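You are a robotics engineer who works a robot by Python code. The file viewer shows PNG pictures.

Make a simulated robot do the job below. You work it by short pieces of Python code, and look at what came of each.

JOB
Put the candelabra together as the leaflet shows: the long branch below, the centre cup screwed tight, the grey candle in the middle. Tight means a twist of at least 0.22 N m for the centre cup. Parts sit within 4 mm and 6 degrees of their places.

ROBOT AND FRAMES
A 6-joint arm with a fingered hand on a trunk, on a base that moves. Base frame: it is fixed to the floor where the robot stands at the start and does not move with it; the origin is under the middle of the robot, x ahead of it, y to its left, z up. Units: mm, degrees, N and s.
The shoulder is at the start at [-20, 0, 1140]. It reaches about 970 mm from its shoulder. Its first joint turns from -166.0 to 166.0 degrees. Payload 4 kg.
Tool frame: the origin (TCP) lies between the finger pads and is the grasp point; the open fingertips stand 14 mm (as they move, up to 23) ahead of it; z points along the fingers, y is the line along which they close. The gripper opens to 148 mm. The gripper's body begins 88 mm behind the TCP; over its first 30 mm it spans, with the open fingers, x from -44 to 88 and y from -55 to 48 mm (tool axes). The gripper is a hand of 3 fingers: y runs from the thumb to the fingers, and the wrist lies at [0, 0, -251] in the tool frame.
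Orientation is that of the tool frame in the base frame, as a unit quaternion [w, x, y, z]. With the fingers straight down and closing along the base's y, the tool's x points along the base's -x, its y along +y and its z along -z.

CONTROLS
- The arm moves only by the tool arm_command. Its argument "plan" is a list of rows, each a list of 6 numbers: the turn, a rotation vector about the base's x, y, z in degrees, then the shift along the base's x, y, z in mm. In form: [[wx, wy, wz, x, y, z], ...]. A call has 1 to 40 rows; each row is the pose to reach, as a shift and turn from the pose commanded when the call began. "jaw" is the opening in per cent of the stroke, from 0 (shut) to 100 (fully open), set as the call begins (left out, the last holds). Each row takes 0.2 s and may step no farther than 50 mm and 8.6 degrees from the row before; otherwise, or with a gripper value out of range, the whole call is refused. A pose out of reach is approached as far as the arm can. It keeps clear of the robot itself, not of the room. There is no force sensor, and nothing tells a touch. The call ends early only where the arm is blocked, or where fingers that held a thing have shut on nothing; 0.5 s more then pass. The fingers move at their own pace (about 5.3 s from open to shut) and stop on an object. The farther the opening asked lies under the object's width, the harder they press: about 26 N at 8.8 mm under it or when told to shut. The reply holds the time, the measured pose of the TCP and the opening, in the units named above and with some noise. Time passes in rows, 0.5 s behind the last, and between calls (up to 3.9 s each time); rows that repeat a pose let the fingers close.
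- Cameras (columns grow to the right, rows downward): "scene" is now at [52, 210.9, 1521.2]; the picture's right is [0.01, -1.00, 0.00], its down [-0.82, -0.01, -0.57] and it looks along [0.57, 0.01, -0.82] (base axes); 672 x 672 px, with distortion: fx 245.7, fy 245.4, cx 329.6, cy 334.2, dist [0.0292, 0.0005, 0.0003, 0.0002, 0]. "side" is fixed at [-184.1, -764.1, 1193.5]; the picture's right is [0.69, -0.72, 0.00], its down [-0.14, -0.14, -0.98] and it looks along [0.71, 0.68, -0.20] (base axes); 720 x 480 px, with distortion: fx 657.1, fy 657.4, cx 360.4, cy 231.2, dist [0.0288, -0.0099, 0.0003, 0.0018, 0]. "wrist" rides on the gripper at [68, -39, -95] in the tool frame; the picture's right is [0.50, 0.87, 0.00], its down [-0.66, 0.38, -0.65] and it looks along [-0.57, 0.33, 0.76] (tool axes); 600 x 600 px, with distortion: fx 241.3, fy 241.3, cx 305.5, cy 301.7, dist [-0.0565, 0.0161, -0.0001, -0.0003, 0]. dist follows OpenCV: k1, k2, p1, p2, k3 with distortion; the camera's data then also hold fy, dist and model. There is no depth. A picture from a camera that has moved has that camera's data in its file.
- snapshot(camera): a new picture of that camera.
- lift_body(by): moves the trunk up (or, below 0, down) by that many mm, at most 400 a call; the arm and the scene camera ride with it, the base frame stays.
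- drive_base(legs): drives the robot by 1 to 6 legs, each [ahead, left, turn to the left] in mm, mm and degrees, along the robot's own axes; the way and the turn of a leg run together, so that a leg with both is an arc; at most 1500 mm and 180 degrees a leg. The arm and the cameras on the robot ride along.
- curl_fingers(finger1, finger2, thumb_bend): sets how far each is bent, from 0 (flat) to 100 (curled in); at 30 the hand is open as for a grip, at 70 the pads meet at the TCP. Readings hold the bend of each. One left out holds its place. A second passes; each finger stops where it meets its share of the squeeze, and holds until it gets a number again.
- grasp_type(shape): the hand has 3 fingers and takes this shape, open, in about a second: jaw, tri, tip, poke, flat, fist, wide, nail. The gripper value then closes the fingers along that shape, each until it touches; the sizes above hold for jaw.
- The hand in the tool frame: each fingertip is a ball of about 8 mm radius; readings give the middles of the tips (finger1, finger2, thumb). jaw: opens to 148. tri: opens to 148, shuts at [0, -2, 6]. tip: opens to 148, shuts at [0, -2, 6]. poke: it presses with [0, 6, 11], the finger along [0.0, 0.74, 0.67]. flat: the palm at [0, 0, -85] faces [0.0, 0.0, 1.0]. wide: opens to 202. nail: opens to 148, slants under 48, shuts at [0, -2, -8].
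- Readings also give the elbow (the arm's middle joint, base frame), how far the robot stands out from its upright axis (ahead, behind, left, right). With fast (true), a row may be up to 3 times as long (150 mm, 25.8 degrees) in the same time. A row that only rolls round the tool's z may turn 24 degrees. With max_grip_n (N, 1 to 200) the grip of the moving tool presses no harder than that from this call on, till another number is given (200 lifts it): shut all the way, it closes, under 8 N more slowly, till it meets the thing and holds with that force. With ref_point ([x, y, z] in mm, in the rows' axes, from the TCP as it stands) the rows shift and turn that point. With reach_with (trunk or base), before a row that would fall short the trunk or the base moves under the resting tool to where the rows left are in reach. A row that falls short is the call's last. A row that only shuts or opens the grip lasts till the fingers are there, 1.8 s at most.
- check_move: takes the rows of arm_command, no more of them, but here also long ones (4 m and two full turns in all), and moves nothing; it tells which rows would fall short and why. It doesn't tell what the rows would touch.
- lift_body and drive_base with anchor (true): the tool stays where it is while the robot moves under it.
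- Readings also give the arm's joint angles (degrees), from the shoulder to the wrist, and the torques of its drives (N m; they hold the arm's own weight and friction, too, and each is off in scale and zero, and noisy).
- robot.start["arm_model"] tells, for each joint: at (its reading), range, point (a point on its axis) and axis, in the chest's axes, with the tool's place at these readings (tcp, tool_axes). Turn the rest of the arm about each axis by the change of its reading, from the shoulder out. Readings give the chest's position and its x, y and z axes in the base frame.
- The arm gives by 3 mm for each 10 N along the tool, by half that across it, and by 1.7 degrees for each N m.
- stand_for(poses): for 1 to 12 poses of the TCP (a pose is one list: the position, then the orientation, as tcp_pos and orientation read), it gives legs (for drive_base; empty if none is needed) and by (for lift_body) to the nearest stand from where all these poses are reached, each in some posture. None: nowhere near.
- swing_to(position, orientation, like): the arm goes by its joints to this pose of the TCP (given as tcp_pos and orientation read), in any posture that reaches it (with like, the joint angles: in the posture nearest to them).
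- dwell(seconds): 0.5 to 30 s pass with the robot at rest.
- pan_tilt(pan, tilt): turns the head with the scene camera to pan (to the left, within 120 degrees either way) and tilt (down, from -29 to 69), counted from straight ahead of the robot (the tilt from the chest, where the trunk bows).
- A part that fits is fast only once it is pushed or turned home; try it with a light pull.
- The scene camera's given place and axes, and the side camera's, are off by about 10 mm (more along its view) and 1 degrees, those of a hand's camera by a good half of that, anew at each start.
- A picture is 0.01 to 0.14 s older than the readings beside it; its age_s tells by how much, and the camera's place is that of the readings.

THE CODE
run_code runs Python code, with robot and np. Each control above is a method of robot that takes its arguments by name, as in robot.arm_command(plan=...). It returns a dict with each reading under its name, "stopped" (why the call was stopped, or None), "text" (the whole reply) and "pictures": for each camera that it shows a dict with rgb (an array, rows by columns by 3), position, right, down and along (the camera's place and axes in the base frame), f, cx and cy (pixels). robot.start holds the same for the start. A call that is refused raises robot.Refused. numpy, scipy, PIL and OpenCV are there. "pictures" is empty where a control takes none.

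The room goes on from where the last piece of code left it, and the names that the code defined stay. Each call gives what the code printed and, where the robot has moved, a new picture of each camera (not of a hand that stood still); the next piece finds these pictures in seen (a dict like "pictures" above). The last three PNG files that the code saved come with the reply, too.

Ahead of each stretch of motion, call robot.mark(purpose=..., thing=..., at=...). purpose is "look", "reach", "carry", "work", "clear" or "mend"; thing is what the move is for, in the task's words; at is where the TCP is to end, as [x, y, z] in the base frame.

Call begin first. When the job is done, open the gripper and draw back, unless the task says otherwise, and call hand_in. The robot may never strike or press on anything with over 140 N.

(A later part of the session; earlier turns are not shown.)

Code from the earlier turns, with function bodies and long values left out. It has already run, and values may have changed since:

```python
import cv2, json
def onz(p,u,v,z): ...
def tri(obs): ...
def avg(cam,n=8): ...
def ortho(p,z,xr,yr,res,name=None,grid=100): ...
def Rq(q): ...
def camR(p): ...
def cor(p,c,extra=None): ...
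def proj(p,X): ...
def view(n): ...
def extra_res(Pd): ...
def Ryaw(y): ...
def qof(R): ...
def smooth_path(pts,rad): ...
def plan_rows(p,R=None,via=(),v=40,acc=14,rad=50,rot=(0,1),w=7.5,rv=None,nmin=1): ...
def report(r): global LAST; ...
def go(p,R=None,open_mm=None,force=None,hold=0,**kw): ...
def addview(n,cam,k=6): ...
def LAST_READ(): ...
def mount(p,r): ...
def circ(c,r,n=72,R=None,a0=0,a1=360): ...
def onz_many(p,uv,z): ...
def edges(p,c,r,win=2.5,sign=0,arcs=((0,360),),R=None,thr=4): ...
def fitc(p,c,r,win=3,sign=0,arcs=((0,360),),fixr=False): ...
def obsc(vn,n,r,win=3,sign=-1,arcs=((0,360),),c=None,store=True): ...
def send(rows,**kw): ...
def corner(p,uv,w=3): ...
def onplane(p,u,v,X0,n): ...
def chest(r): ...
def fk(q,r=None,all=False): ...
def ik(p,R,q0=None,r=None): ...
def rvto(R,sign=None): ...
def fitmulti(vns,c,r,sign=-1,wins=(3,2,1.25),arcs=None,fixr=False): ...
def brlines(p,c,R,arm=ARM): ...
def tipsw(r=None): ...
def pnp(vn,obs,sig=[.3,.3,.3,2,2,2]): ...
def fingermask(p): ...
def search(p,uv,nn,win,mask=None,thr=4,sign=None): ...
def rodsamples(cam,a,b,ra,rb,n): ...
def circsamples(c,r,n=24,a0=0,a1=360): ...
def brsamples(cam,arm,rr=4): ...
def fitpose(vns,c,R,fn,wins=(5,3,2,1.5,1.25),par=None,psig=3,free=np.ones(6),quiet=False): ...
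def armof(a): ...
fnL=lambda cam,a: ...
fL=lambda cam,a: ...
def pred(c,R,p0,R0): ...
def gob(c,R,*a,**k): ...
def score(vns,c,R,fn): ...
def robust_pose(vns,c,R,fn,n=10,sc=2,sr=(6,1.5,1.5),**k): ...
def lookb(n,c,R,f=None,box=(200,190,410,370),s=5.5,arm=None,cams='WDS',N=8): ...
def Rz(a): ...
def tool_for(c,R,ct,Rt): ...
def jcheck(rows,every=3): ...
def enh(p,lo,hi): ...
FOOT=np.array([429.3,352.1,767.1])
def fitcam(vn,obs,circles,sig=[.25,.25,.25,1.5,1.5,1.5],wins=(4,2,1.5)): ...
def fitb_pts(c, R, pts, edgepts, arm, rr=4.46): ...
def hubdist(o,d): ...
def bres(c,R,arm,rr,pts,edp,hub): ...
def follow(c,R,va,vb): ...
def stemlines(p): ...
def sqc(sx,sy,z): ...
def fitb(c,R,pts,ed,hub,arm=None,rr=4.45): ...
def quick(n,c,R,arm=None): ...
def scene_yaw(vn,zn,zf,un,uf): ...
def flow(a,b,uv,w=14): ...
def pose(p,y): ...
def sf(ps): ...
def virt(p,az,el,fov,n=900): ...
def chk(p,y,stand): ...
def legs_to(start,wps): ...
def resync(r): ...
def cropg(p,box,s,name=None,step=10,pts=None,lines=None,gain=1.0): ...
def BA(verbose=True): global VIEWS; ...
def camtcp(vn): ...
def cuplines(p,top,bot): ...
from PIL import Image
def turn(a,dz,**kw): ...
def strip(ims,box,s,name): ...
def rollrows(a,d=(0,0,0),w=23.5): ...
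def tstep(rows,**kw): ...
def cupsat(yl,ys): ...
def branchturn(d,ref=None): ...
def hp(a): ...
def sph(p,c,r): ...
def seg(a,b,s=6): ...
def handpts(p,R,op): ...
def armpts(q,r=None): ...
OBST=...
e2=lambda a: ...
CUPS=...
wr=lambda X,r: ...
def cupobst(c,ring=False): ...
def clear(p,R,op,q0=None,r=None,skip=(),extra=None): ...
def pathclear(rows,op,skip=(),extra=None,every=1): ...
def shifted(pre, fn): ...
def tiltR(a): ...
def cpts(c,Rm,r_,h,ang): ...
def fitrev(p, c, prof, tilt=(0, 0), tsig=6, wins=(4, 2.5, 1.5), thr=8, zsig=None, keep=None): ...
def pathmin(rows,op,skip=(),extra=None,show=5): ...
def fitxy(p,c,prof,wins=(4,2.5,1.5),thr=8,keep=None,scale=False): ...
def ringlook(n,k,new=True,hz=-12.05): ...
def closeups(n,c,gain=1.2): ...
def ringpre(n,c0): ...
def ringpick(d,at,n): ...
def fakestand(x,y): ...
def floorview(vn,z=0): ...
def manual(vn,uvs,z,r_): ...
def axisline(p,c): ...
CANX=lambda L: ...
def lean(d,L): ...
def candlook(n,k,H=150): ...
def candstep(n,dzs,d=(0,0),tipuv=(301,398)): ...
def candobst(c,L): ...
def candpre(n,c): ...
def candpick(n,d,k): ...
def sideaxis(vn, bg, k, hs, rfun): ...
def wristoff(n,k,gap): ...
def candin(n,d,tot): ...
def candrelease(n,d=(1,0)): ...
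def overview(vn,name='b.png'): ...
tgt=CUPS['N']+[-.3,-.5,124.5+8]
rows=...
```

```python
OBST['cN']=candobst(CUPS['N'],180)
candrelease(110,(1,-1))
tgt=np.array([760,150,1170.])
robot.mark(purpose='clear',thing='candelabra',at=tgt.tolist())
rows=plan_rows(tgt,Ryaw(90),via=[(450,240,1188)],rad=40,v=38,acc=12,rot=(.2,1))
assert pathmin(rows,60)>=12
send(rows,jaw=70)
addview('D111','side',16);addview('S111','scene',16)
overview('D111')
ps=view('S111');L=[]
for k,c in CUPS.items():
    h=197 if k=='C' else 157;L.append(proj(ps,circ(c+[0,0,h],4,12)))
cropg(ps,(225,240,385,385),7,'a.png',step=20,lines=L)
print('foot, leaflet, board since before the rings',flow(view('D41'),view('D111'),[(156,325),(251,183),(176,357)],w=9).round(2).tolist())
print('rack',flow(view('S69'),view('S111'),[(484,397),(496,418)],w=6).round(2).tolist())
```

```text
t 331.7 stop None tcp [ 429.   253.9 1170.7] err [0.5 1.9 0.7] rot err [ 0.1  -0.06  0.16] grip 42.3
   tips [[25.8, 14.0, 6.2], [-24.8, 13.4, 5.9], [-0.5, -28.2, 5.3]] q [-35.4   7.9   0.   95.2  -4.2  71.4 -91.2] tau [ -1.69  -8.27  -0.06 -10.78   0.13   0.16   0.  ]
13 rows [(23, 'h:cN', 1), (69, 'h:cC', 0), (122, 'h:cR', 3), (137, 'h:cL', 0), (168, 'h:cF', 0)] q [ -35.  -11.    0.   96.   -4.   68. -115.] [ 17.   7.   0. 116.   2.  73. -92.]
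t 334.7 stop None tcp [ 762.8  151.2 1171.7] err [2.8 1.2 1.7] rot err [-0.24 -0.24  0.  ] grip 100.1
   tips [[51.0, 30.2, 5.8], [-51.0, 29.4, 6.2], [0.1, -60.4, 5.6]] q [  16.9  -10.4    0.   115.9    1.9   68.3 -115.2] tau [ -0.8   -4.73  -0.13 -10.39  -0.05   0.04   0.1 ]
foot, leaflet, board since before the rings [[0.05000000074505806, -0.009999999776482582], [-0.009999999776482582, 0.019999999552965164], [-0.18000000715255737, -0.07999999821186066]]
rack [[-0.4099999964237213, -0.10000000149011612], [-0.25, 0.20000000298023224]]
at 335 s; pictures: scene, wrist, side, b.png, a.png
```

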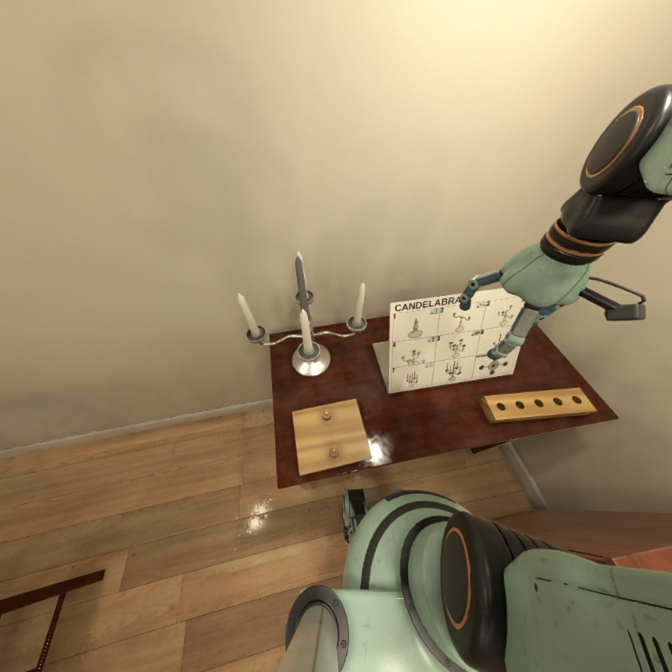

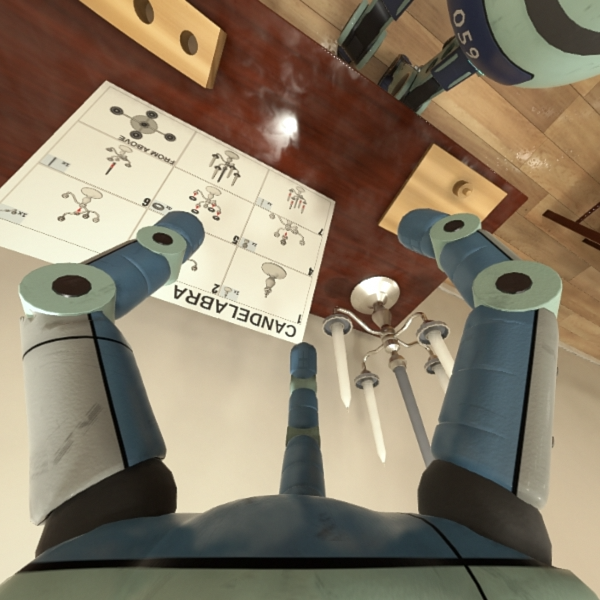

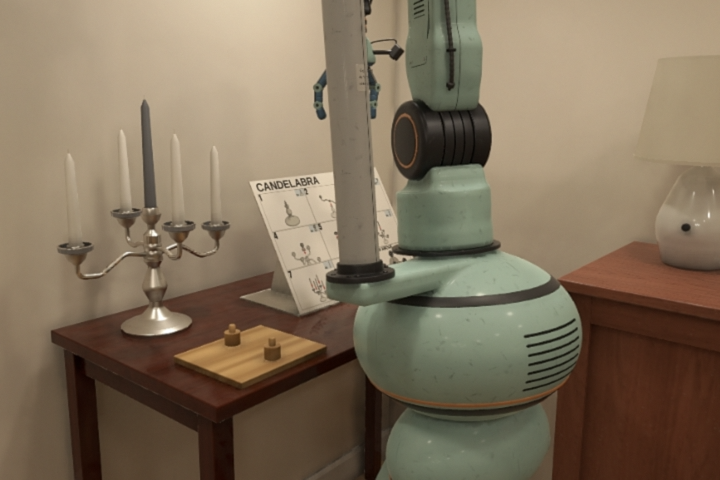

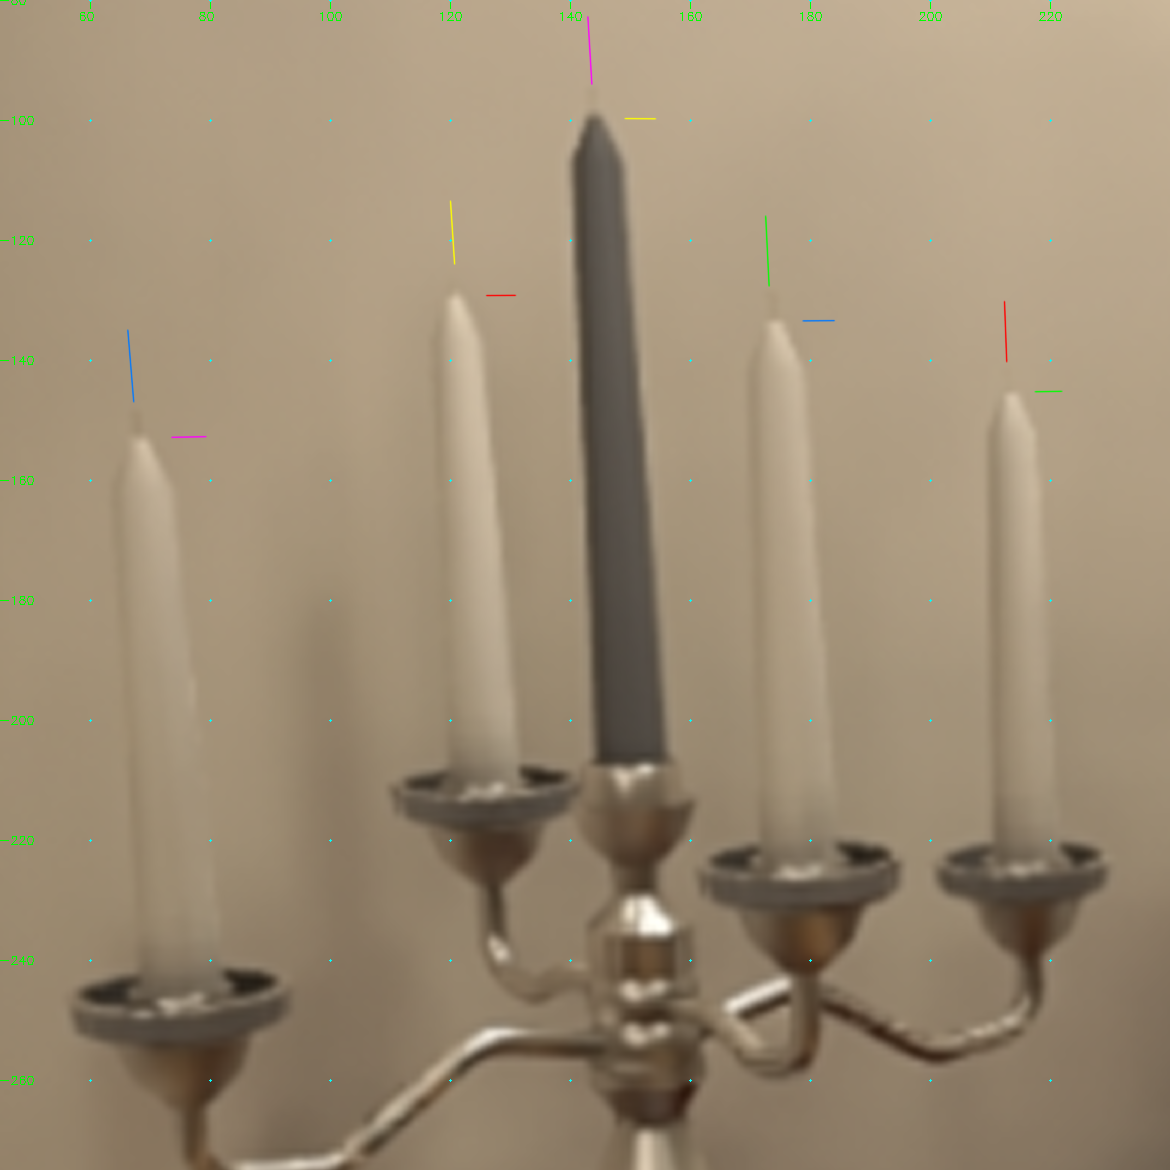

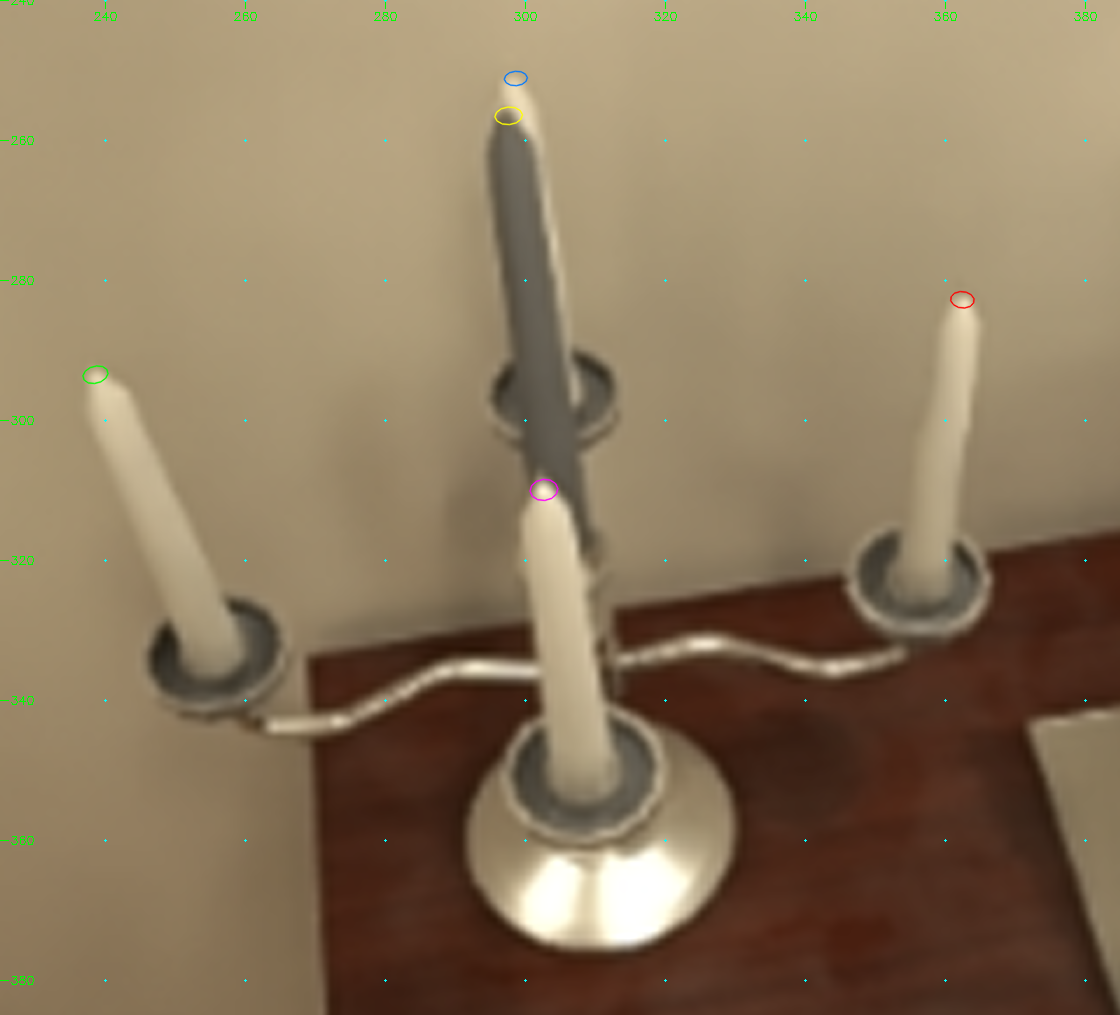

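```python
for vn in ('W37','W38','W73','W74','W76','W45','W47','W51'):fitcam(vn,{},[(FOOT,65.8,0,360)])
A=np.radians(np.arange(0,360,.25));Rr=np.arange(34,64,.25)
def unwrap(vn):
    p=view(vn);aa,rr=np.meshgrid(A,Rr);zz=np.interp(rr,[30,58,65.8],[782,772,767.1])
    uv=proj(p,np.c_[FOOT[0]+(rr*np.cos(aa)).ravel(),FOOT[1]+(rr*np.sin(aa)).ravel(),zz.ravel()]).astype(np.float32)
    g=np.log(p['rgb'].astype(np.float32).mean(2)+5);g=cv2.GaussianBlur(g,(0,0),.7)-cv2.GaussianBlur(g,(0,0),2.2)
    o=cv2.remap(g,uv[:,0].reshape(aa.shape),uv[:,1].reshape(aa.shape),cv2.INTER_CUBIC)
    return o-cv2.blur(o,(61,1))
vs=['W35','W37','W38','W39','W40','W41','W47','W51','W76']
U={v:unwrap(v) for v in vs}
Image.fromarray(np.clip(np.concatenate([U[v] for v in vs],0)*16000+128,0,255).astype(np.uint8)).save('a.png')
from scipy.ndimage import maximum_filter
def corr(a,b):
    ma,mb=[maximum_filter(np.abs(x),13)<.007 for x in (a,b)];o=[]
    for s in range(-40,41):
        bb,m=np.roll(b,-s,1),ma&np.roll(mb,-s,1);o.append(np.corrcoef(a[m],bb[m])[0,1] if m.sum()>1500 else 0)
    return (np.argmax(o)-40)*.25,round(max(o),2)
for a in vs[:4]:print(a,[(b,corr(U[a],U[b])) for b in vs if b!=a])
p=view('W34');cropg(p,(283,187,323,227),22,'b.png',step=10)
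```

```text
cam W37 [ 0.04 -0.01 -0.   -0.04  0.05 -0.92] 46 edge 0.19 pts []
cam W38 [-0.14 -0.05  0.01 -0.05 -0.55 -1.54] 48 edge 0.19 pts []
cam W73 [-0.    0.03  0.   -0.29  0.09 -0.99] 47 edge 0.21 pts []
cam W74 [ 0.17 -0.02 -0.02 -0.15  0.82 -1.45] 49 edge 0.27 pts []
cam W76 [ 0.01  0.02 -0.   -0.25  0.17 -1.07] 45 edge 0.17 pts []
cam W45 [ 0.01  0.03  0.    0.44 -0.28 -1.72] 43 edge 0.22 pts []
cam W47 [ 0.03 -0.06  0.01  0.4  -0.11 -0.22] 46 edge 0.19 pts []
cam W51 [ 0.04  0.   -0.    0.02  0.06  0.21] 29 edge 0.23 pts []
W35 [('W37', (np.float64(0.5), np.float64(0.55))), ('W38', (np.float64(-0.75), np.float64(0.16))), ('W39', (np.float64(1.0), np.float64(0.42))), ('W40', (np.float64(-4.5), np.float64(0.31))), ('W41', (np.float64(-2.75), np.float64(0.35))), ('W47', (np.float64(-1.25), np.float64(0.16))), ('W51', (np.float64(0.75), np.float64(0.09))), ('W76', (np.float64(-6.0), np.float64(0.07)))]
W37 [('W35', (np.float64(-0.5), np.float64(0.55))), ('W38', (np.float64(1.25), np.float64(0.19))), ('W39', (np.float64(0.0), np.float64(0.4))), ('W40', (np.float64(-4.75), np.float64(0.3))), ('W41', (np.float64(-4.0), np.float64(0.29))), ('W47', (np.float64(-1.25), np.float64(0.15))), ('W51', (np.float64(-0.25), np.float64(0.08))), ('W76', (np.float64(-10.0), np.float64(0.05)))]
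W38 [('W35', (np.float64(0.75), np.float64(0.16))), ('W37', (np.float64(-1.25), np.float64(0.19))), ('W39', (np.float64(-0.75), np.float64(0.18))), ('W40', (np.float64(-6.75), np.float64(0.3))), ('W41', (np.float64(-4.5), np.float64(0.2))), ('W47', (np.float64(0.0), np.float64(0.2))), ('W51', (np.float64(-7.0), np.float64(0.11))), ('W76', (np.float64(-0.5), np.float64(0.46)))]
W39 [('W35', (np.float64(-1.0), np.float64(0.42))), ('W37', (np.float64(0.0), np.float64(0.4))), ('W38', (np.float64(0.75), np.float64(0.18))), ('W40', (np.float64(-4.0), np.float64(0.35))), ('W41', (np.float64(-4.5), np.float64(0.27))), ('W47', (np.float64(-1.5), np.float64(0.16))), ('W51', (np.float64(0.5), np.float64(0.11))), ('W76', (np.float64(-4.25), np.float64(0.03)))]
at 335 s; pictures: a.png, b.png
```

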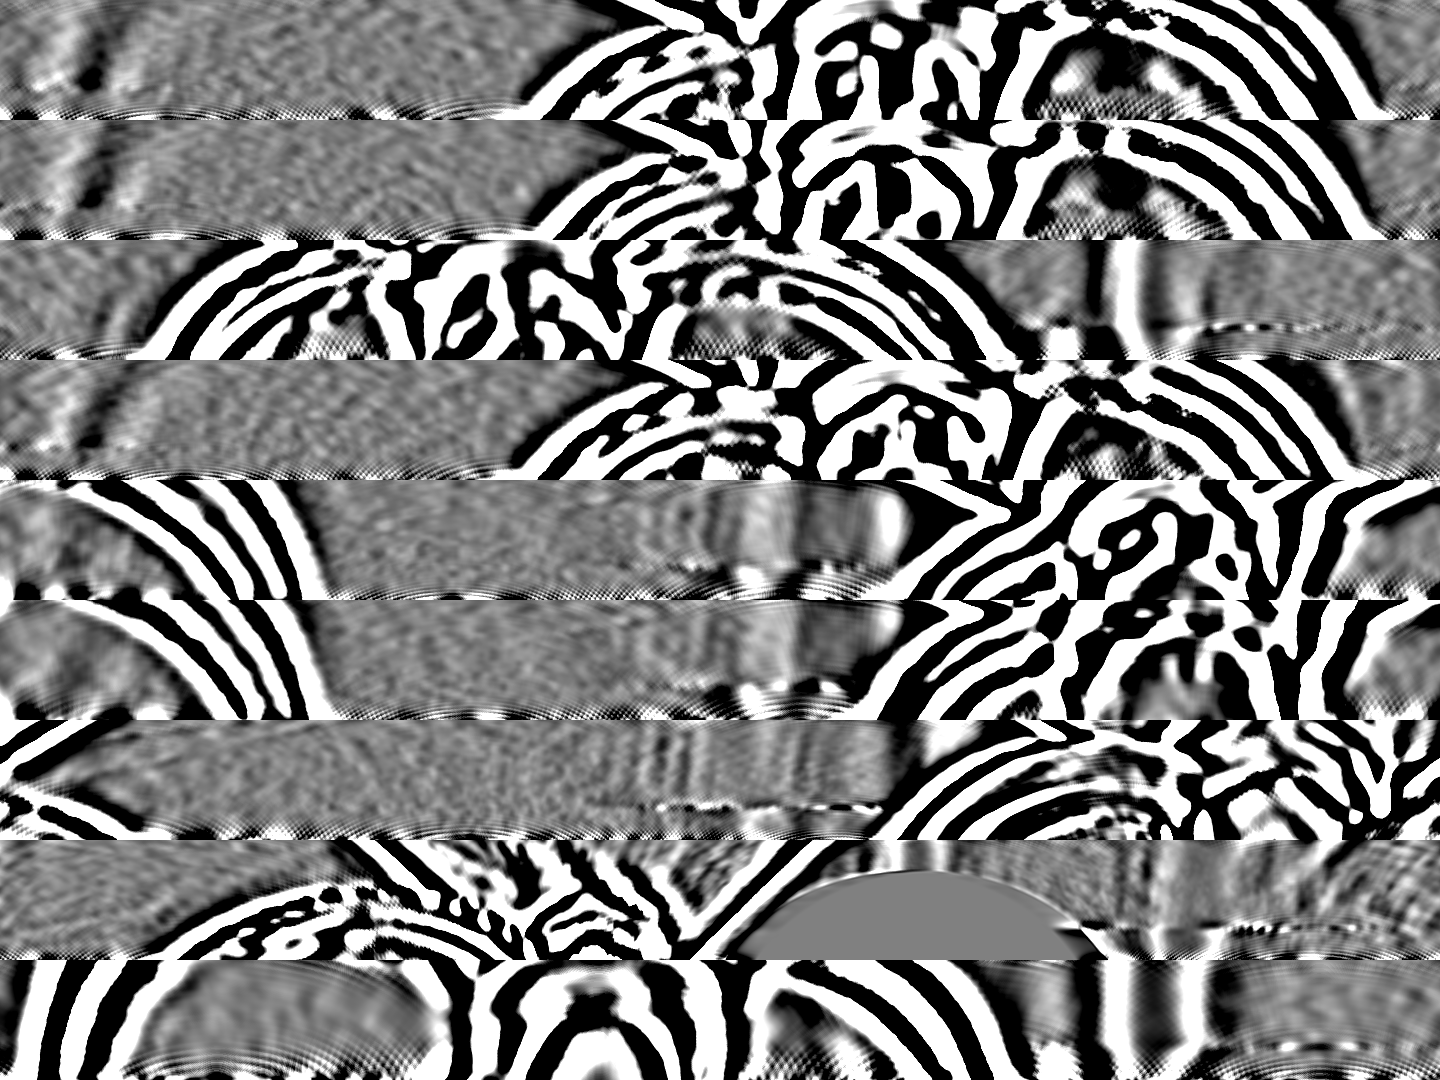

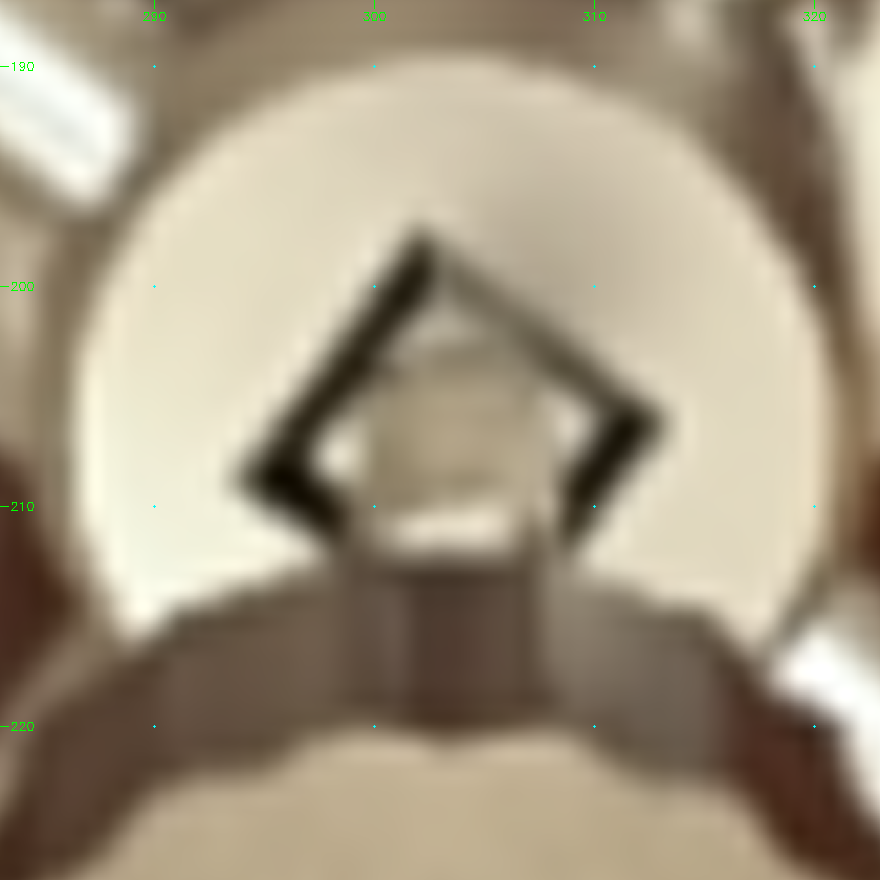

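Request:
hand_in()

```text
Handed in.
```

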